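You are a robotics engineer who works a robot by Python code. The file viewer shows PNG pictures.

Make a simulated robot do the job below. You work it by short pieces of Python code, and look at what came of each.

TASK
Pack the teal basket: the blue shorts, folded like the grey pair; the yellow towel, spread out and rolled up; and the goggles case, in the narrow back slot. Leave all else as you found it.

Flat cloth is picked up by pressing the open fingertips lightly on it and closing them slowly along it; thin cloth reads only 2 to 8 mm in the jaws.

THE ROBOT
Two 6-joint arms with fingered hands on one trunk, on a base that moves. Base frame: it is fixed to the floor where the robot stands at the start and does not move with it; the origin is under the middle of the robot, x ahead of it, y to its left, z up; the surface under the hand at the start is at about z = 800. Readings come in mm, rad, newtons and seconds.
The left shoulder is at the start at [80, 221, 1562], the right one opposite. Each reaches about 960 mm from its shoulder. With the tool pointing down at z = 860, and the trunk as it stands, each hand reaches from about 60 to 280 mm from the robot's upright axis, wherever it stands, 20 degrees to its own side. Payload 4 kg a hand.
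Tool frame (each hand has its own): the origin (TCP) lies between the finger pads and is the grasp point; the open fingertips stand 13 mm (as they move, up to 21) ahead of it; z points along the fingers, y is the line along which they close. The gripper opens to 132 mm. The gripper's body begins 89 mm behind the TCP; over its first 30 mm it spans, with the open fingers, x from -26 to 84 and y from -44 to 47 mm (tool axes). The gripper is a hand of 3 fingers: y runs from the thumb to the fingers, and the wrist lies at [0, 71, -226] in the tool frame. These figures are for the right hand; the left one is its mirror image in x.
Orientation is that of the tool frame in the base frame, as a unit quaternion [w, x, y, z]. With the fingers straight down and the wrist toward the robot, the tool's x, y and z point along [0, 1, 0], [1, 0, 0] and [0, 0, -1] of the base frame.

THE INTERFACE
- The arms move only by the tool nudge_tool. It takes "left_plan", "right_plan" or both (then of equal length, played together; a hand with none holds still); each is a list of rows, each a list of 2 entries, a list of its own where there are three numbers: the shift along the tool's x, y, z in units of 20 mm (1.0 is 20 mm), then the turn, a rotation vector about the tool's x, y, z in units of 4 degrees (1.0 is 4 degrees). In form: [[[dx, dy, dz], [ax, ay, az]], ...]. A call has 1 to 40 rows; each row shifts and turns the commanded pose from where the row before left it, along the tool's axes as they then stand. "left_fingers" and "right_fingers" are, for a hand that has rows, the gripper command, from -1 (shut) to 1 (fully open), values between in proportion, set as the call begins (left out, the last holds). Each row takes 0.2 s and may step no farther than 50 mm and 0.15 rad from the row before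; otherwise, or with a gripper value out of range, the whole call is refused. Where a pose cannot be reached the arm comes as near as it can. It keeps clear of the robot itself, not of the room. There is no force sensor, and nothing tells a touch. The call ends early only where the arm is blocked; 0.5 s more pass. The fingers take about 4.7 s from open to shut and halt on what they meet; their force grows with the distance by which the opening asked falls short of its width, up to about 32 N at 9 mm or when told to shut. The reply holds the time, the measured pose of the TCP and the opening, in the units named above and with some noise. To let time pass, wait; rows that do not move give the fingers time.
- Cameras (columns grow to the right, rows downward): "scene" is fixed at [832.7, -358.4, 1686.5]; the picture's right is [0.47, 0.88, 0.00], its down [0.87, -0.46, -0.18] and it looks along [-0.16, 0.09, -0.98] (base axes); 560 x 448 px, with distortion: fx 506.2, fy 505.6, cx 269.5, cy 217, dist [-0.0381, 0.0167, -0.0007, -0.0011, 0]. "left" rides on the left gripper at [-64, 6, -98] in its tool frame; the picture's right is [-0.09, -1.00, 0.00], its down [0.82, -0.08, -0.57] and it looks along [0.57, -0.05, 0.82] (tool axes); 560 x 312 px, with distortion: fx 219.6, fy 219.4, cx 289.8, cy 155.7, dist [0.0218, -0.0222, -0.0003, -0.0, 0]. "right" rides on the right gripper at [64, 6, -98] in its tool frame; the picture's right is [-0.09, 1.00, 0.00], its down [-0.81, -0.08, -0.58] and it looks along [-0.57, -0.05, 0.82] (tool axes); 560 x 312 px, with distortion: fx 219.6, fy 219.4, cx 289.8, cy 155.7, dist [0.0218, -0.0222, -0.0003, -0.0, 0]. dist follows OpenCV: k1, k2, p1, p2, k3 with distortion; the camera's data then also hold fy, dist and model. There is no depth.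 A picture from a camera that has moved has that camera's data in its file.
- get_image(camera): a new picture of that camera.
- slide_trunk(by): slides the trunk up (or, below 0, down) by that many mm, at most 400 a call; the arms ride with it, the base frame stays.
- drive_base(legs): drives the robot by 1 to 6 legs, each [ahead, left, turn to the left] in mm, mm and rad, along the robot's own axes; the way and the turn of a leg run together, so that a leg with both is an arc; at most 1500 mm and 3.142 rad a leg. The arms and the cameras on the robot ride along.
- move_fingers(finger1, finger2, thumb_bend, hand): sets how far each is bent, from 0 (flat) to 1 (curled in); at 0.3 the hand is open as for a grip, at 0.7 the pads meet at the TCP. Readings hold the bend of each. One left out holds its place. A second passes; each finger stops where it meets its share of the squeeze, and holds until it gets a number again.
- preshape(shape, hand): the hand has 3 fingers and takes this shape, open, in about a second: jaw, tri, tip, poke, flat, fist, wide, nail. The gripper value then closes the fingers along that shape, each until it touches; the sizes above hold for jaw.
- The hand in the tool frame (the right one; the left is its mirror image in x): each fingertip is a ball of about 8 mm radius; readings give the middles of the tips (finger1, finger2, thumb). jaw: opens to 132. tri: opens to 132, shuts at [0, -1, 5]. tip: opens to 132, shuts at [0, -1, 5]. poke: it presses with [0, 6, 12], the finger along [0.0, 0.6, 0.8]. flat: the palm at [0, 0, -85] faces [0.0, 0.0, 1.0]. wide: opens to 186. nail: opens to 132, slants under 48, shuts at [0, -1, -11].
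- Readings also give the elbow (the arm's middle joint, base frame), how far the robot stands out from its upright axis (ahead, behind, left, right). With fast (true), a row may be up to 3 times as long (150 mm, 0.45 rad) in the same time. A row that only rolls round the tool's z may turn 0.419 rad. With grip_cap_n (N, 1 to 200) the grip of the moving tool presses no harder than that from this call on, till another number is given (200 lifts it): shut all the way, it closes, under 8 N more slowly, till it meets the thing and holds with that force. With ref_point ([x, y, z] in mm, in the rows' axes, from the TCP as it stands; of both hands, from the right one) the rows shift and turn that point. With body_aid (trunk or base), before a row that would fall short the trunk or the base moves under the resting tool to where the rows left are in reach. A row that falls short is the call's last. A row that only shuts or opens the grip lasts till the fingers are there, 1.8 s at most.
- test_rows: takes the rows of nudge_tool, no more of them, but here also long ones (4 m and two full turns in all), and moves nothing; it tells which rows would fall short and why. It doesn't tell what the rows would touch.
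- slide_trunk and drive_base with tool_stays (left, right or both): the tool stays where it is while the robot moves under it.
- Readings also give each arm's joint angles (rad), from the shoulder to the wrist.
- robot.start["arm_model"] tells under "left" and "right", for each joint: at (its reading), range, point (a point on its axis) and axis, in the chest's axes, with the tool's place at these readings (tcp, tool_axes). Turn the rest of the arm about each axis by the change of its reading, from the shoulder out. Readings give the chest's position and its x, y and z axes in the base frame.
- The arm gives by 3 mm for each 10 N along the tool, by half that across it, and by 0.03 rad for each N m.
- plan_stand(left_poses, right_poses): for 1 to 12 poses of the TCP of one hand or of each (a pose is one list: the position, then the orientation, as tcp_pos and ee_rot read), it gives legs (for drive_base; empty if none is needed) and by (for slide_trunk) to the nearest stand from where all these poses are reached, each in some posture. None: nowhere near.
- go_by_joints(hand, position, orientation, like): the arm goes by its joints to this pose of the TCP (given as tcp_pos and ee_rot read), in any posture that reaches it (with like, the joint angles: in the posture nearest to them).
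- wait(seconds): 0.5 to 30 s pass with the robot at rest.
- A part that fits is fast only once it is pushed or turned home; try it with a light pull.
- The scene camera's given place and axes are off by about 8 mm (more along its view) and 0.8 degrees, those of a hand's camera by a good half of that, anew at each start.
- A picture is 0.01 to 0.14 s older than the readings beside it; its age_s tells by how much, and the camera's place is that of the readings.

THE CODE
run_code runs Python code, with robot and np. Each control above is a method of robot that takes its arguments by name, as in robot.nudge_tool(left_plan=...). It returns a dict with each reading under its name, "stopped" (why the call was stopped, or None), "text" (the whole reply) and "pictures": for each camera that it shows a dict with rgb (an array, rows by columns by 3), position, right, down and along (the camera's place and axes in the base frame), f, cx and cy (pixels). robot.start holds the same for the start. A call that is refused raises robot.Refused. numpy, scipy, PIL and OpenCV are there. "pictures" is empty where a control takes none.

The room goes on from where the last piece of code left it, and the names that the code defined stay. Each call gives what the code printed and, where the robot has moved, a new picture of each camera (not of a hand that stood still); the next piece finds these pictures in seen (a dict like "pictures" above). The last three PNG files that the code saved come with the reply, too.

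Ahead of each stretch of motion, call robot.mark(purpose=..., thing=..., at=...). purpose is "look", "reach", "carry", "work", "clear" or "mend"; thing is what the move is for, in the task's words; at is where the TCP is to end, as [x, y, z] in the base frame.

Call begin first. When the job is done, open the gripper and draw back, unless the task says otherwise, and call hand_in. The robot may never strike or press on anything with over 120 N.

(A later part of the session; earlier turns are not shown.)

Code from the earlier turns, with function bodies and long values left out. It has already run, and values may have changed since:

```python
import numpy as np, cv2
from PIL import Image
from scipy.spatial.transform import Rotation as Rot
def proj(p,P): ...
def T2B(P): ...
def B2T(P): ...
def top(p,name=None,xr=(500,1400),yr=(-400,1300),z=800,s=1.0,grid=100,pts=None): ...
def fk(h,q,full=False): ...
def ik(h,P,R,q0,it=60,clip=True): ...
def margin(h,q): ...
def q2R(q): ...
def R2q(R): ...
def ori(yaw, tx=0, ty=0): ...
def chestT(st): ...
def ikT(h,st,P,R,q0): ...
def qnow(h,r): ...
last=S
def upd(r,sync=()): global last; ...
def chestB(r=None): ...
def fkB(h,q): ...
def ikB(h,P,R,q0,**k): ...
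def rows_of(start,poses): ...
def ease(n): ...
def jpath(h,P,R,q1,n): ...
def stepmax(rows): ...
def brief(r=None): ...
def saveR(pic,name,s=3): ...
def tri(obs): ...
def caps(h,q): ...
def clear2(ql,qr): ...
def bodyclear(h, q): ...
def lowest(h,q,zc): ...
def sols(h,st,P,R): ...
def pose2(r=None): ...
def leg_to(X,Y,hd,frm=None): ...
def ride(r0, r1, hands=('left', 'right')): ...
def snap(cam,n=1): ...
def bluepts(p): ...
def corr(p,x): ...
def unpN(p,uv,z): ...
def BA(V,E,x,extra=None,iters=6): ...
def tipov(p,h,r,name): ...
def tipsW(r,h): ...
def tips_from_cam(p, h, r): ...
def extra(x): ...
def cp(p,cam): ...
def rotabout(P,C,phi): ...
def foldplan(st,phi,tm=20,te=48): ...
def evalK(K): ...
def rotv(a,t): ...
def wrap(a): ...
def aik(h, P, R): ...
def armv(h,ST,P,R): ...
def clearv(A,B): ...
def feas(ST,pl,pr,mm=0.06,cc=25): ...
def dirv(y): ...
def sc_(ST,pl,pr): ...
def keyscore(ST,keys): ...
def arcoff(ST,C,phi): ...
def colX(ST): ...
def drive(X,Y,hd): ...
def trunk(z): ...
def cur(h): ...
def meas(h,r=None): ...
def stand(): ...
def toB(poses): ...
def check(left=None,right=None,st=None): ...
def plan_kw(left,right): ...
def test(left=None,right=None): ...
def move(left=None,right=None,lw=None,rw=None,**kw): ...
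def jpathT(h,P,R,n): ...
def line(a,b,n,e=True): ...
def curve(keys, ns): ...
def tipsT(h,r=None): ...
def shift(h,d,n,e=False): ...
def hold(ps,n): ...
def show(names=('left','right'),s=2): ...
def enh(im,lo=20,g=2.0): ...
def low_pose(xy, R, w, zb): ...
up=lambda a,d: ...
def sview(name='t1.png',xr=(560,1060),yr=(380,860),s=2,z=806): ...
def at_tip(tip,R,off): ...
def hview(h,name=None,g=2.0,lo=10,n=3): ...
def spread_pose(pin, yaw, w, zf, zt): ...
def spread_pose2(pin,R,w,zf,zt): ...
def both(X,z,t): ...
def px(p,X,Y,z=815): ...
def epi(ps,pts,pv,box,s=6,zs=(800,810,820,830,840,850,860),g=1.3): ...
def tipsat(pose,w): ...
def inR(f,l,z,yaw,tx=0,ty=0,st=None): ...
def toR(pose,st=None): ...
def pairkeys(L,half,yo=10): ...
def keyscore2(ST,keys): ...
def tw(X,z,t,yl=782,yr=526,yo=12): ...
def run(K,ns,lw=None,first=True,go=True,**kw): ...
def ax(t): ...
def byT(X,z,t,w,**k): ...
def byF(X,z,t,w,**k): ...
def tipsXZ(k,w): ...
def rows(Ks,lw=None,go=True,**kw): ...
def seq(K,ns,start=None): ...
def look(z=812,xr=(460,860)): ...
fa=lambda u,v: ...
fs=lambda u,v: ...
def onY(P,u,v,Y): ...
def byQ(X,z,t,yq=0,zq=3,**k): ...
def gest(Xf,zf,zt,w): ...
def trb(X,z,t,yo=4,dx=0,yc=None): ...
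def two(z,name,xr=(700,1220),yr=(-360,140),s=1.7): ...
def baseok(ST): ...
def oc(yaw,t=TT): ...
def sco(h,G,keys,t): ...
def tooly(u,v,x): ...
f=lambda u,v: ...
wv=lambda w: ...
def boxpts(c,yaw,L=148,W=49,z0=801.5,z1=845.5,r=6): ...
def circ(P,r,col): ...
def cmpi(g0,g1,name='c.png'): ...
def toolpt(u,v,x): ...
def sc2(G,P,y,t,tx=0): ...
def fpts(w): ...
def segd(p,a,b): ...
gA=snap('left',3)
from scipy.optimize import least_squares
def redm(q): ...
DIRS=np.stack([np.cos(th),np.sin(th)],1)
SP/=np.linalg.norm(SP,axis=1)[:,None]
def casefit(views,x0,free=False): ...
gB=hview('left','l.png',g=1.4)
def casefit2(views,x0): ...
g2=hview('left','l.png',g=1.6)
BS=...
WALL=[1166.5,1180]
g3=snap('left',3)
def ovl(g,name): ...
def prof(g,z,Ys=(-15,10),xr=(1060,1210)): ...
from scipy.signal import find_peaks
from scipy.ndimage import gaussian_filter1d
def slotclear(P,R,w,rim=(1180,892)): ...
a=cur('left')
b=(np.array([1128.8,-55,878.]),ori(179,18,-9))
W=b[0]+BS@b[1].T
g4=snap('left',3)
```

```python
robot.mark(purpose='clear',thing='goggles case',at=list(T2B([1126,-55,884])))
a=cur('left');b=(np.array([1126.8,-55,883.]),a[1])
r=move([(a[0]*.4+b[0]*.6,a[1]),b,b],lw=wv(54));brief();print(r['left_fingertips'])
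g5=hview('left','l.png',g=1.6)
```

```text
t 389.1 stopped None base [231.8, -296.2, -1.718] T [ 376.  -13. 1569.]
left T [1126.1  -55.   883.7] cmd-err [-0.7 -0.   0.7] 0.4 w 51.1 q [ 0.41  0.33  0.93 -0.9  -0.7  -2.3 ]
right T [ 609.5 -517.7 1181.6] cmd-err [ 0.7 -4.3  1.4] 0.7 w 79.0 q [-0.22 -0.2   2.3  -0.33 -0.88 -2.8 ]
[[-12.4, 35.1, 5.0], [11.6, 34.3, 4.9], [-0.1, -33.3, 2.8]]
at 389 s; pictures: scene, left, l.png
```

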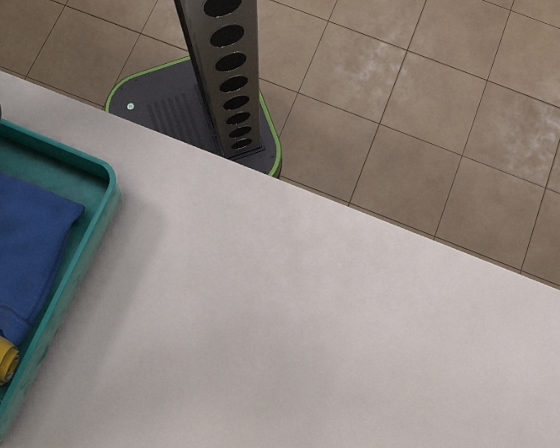

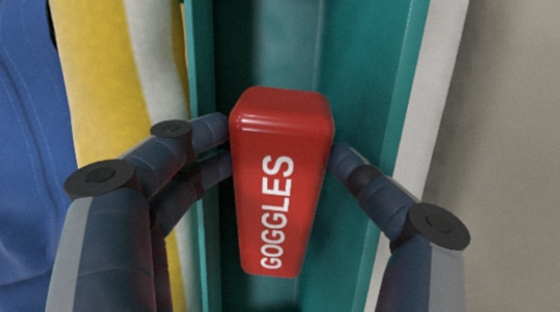

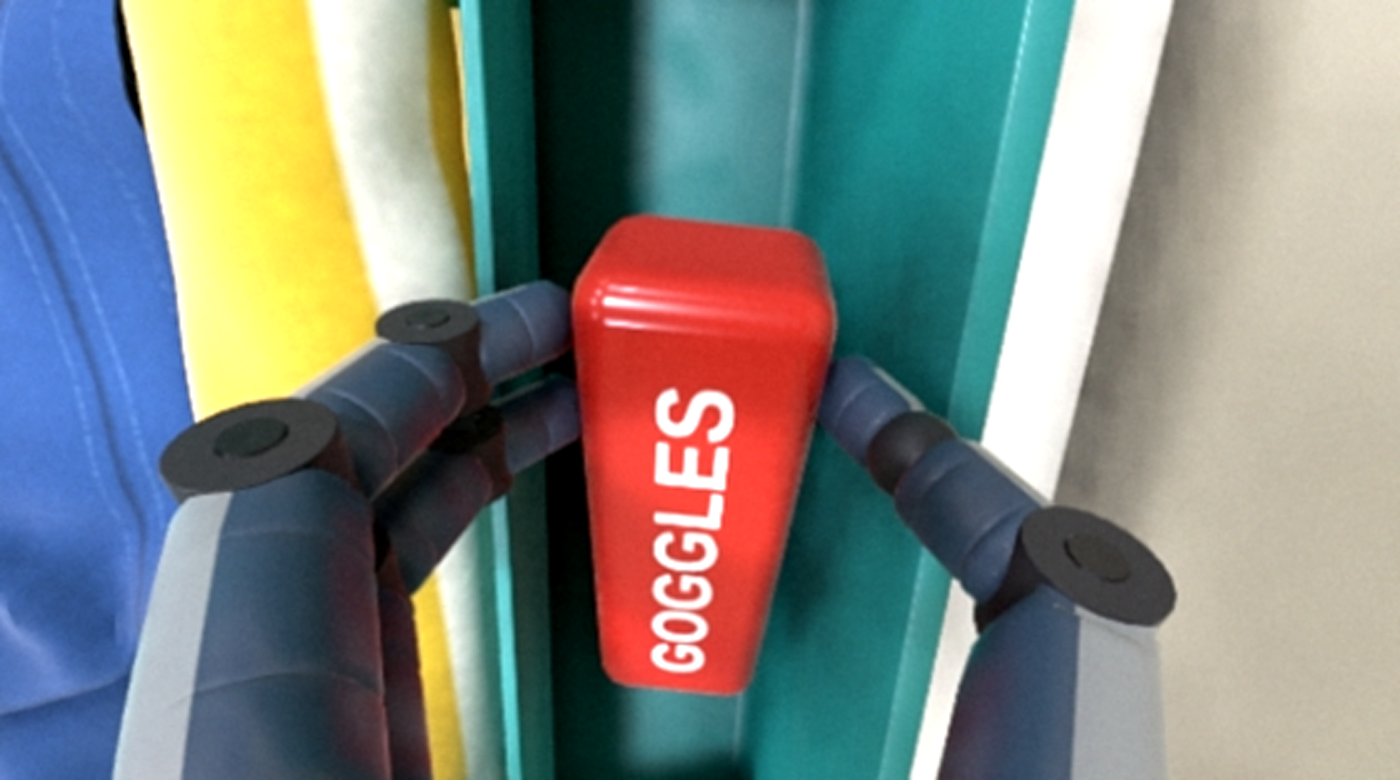

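```python
a=cur('left');b=(np.array([1126.0,-55,886.5]),a[1])
r=move([b,b,b],lw=wv(58));brief();print(r['left_fingertips'])
g6=hview('left','l.png',g=1.6)
```

```text
t 390.2 stopped None base [231.7, -296.1, -1.718] T [ 376.  -13. 1569.]
left T [1125.1  -54.8  886.2] cmd-err [-0.9  0.2 -0.3] 0.2 w 55.9 q [ 0.41  0.32  0.95 -0.88 -0.71 -2.32]
right T [ 609.5 -517.7 1181.6] cmd-err [ 0.7 -4.3  1.4] 0.7 w 79.0 q [-0.22 -0.2   2.3  -0.33 -0.88 -2.8 ]
[[-12.0, 36.5, 5.1], [12.0, 35.9, 4.0], [-0.2, -35.6, 4.6]]
at 390 s; pictures: scene, left, l.png
```

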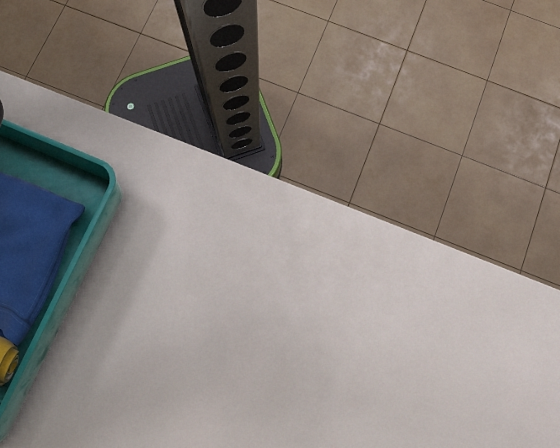

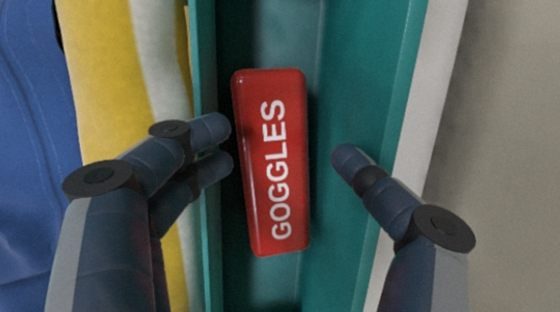

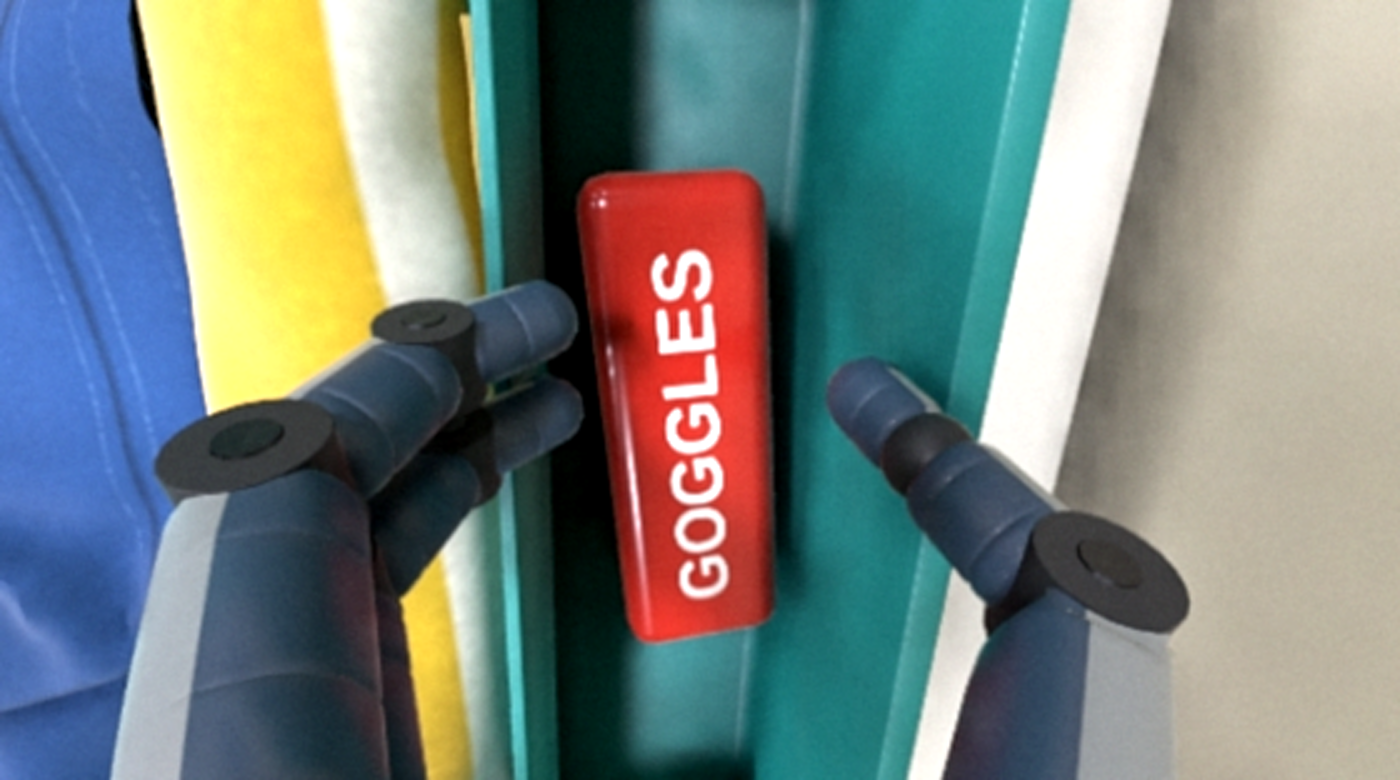

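```python
print(casefit([(g6,'left')],[1130,-100,5],True))
a=cur('left')
p1=[(a[0]+[0,0,dz],a[1]) for dz in(5,15,32,52)]
b=p1[-1]
p2=curve([b,(np.array([1095,-38,1010.]),ori(180,12,-8)),(np.array([930,20,1130.]),ori(180,6,0))],[3,8])
check(p1+p2);tr=robot.test_rows(**plan_kw(p1+p2,None));print(tr['text'][:100])
o=check(p1+p2);print(o['left']['q'][:,-1].round(2))
```

```text
(array([1123.3,  -65.7,    5.6,  108. ,   36.6,  892. ]), np.float64(0.24))
15 rows arms clear 304@14 | left margin 0.04@14 body 35 low 1030 dq 0.15 step [30.0, 0.036]
every row is in reach
left fingertips at the last pose, as now bent (base frame): [[598.0, -665.0, 1
15 rows arms clear 304@14 | left margin 0.04@14 body 35 low 1030 dq 0.15 step [30.0, 0.036]
[-2.35 -2.39 -2.45 -2.51 -2.61 -2.68 -2.73 -2.78 -2.82 -2.86 -2.89 -2.91
 -2.93 -2.95 -2.96]
at 390 s; pictures: scene
```

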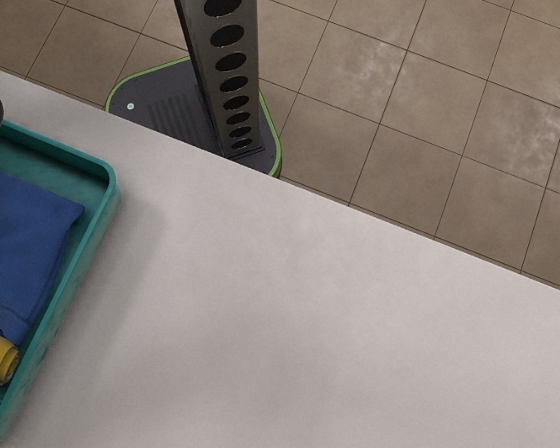

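```python
print(casefit([(g6,'left')],[1130,-100,5]))
p2=curve([b,(np.array([1098,-42,1000.]),ori(181,13,-8)),(np.array([975,5,1110.]),ori(190,8,-2))],[3,7])
o=check(p1+p2)
if o['left']['m'].min()>0.12 and o['left']['bc'].min()>50:
    robot.mark(purpose='clear',thing='goggles case',at=list(T2B(p2[-1][0])))
    r=move(p1);r=move(p2,lw=wv(132));brief()
    g7=hview('left','l.png',g=1.5)
    Image.fromarray(enh(top(cp(g7,'left'),None,xr=(620,1260),yr=(-360,140),s=1.8,z=825,grid=50),10,1.5)).save('t1.png')
```

```text
(array([1128.8,  -82.4,    5.3]), np.float64(2.01))
14 rows arms clear 306@0 | left margin 0.25@13 body 63 low 1030 dq 0.13 step [27.2, 0.032]
t 394.7 stopped None base [231.7, -296.1, -1.718] T [ 376.  -12. 1569.]
left T [ 974.5    5.6 1109.7] cmd-err [-0.5  0.6 -0.3] 0.2 w 131.1 q [ 0.48 -0.08  2.17 -0.45 -1.46 -2.75]
right T [ 609.7 -517.5 1181.5] cmd-err [ 0.9 -4.   1.3] 0.7 w 79.0 q [-0.22 -0.19  2.3  -0.33 -0.88 -2.8 ]
at 395 s; pictures: scene, left, l.png, t1.png
```

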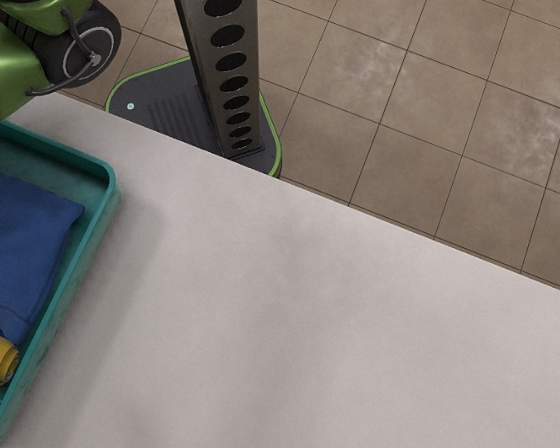

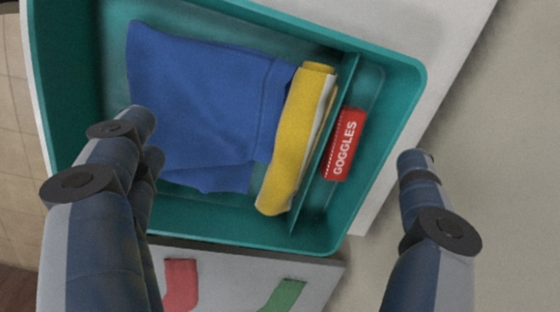

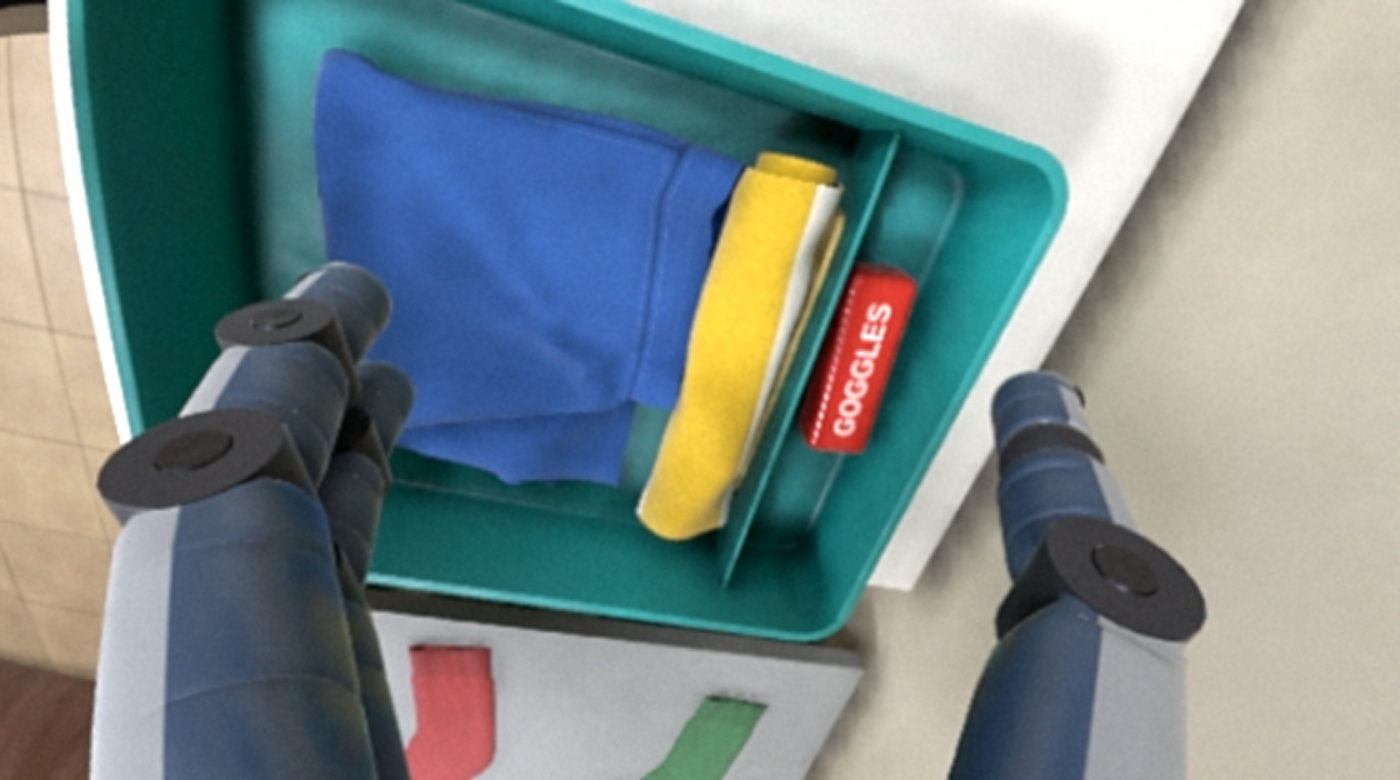

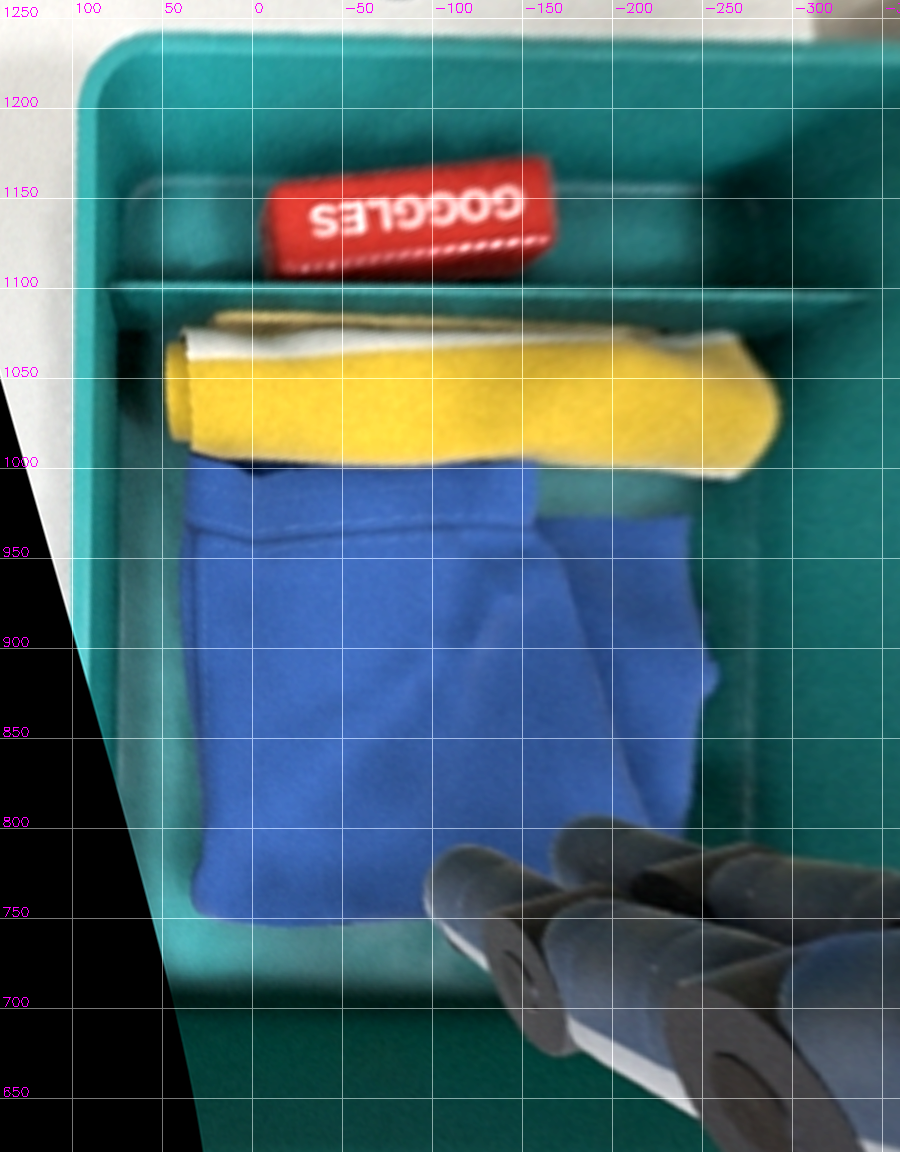

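```python
s0=robot.start['pictures']['scene'];s1=snap('scene',3)
ims=[enh(top(cp(q,'scene'),None,xr=(540,1160),yr=(-80,220),s=1.8,z=895,grid=50),10,1.3) for q in(s0,s1)]
Image.fromarray(np.hstack(ims)).save('a.png')
print(casefit([(g7,'left'),(g6,'left')],[1129,-82,5],True))
gr=hview('right','r.png',g=1.3)
print(last['left_gripper_width'], last['right_gripper_width'])
```

```text
(array([1128.3,  -80. ,    5.6,  142. ,   47.3,  855.8]), np.float64(1.86))
131.1 79.0
at 395 s; pictures: a.png, r.png
```

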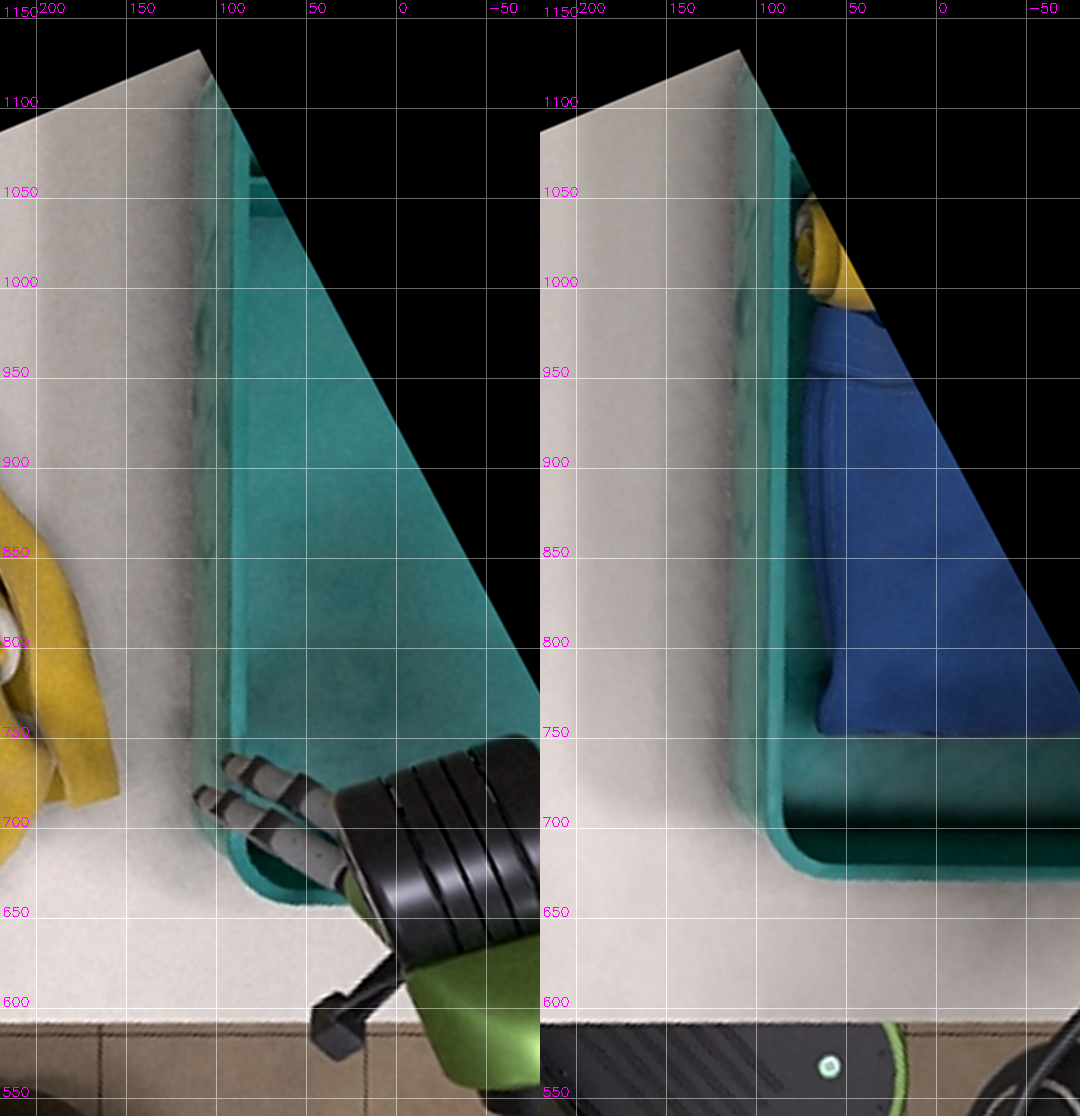

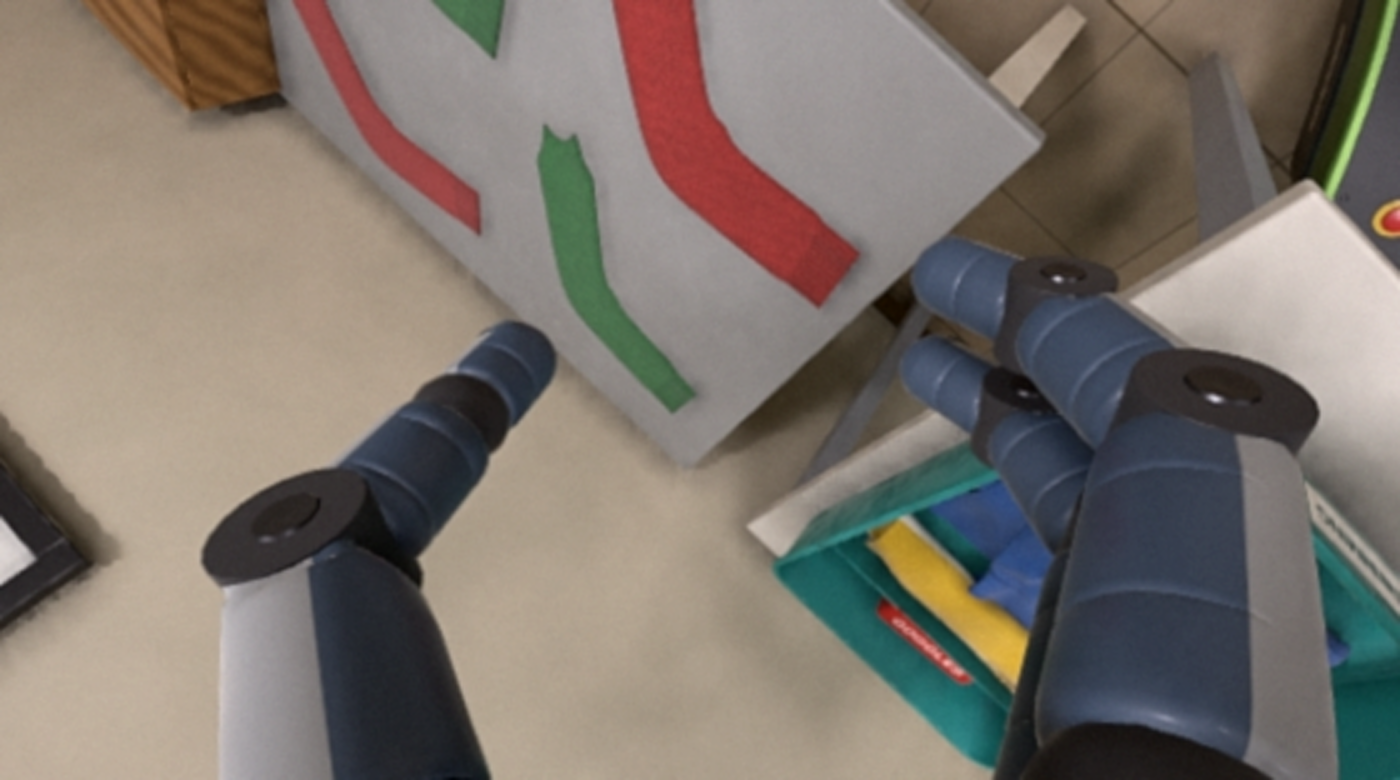

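```python
B0=boxpts([0,0],0,151,50.5,-22,22,9)
def fit6(views,x0):
    obs=[(redm(q)@DIRS.T).max(0)+0.5 for q in views]
    def res(x):
        P=((B0@Rot.from_euler('xyz',x[3:],degrees=True).as_matrix().T+x[:3])[:,None]+9*SP[None]).reshape(-1,3)
        return np.concatenate([(proj(cp(q,'left'),T2B(P))@DIRS.T).max(0)-o for q,o in zip(views,obs)])
    s=least_squares(res,x0,loss='soft_l1',x_scale=1);return s.x.round(1),np.sqrt(np.mean(s.fun**2)).round(2)
print(fit6([g6],[1129,-82,828,1,1,5]));print(fit6([g6,g7],[1129,-82,828,1,1,5]));print(fit6([gA,gB],[988,322,823,1,1,-8]))
Image.fromarray(cv2.resize(enh(g7['rgb'][40:260,240:440],5,1.8),None,fx=5,fy=5,interpolation=cv2.INTER_CUBIC)).save('a.png')
```

```text
(array([ 1.1292e+03, -8.3000e+01,  8.2880e+02,  8.0000e-01, -5.0000e-01,
        5.6000e+00]), np.float64(0.35))
(array([1129.6,  -83.1,  831.6,    3.7,   -3.5,    5.5]), np.float64(1.27))
(array([ 9.882e+02,  3.221e+02,  8.232e+02,  2.000e-01, -5.000e-01,
       -7.900e+00]), np.float64(0.51))
at 395 s; pictures: a.png
```

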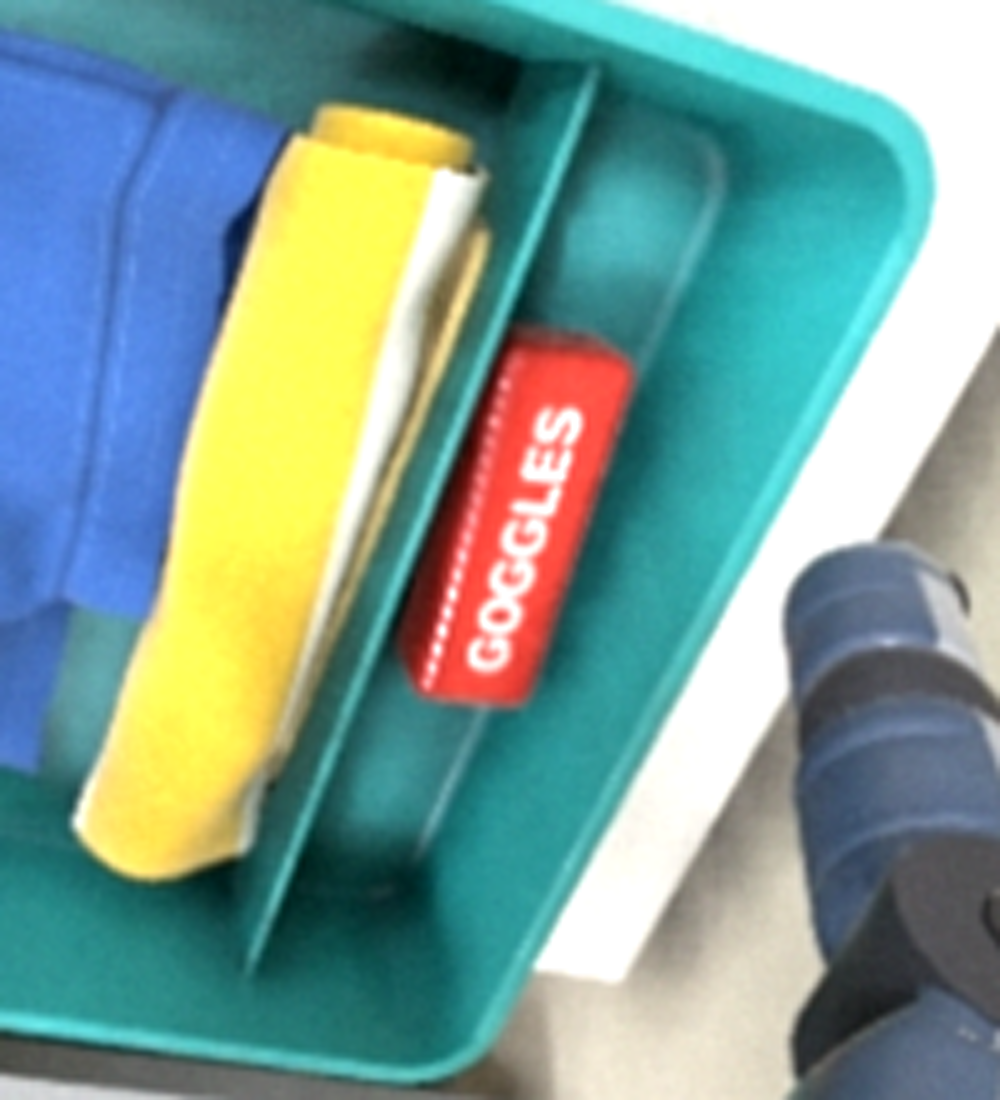

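Request:
hand_in()

```text
Handed in.
```

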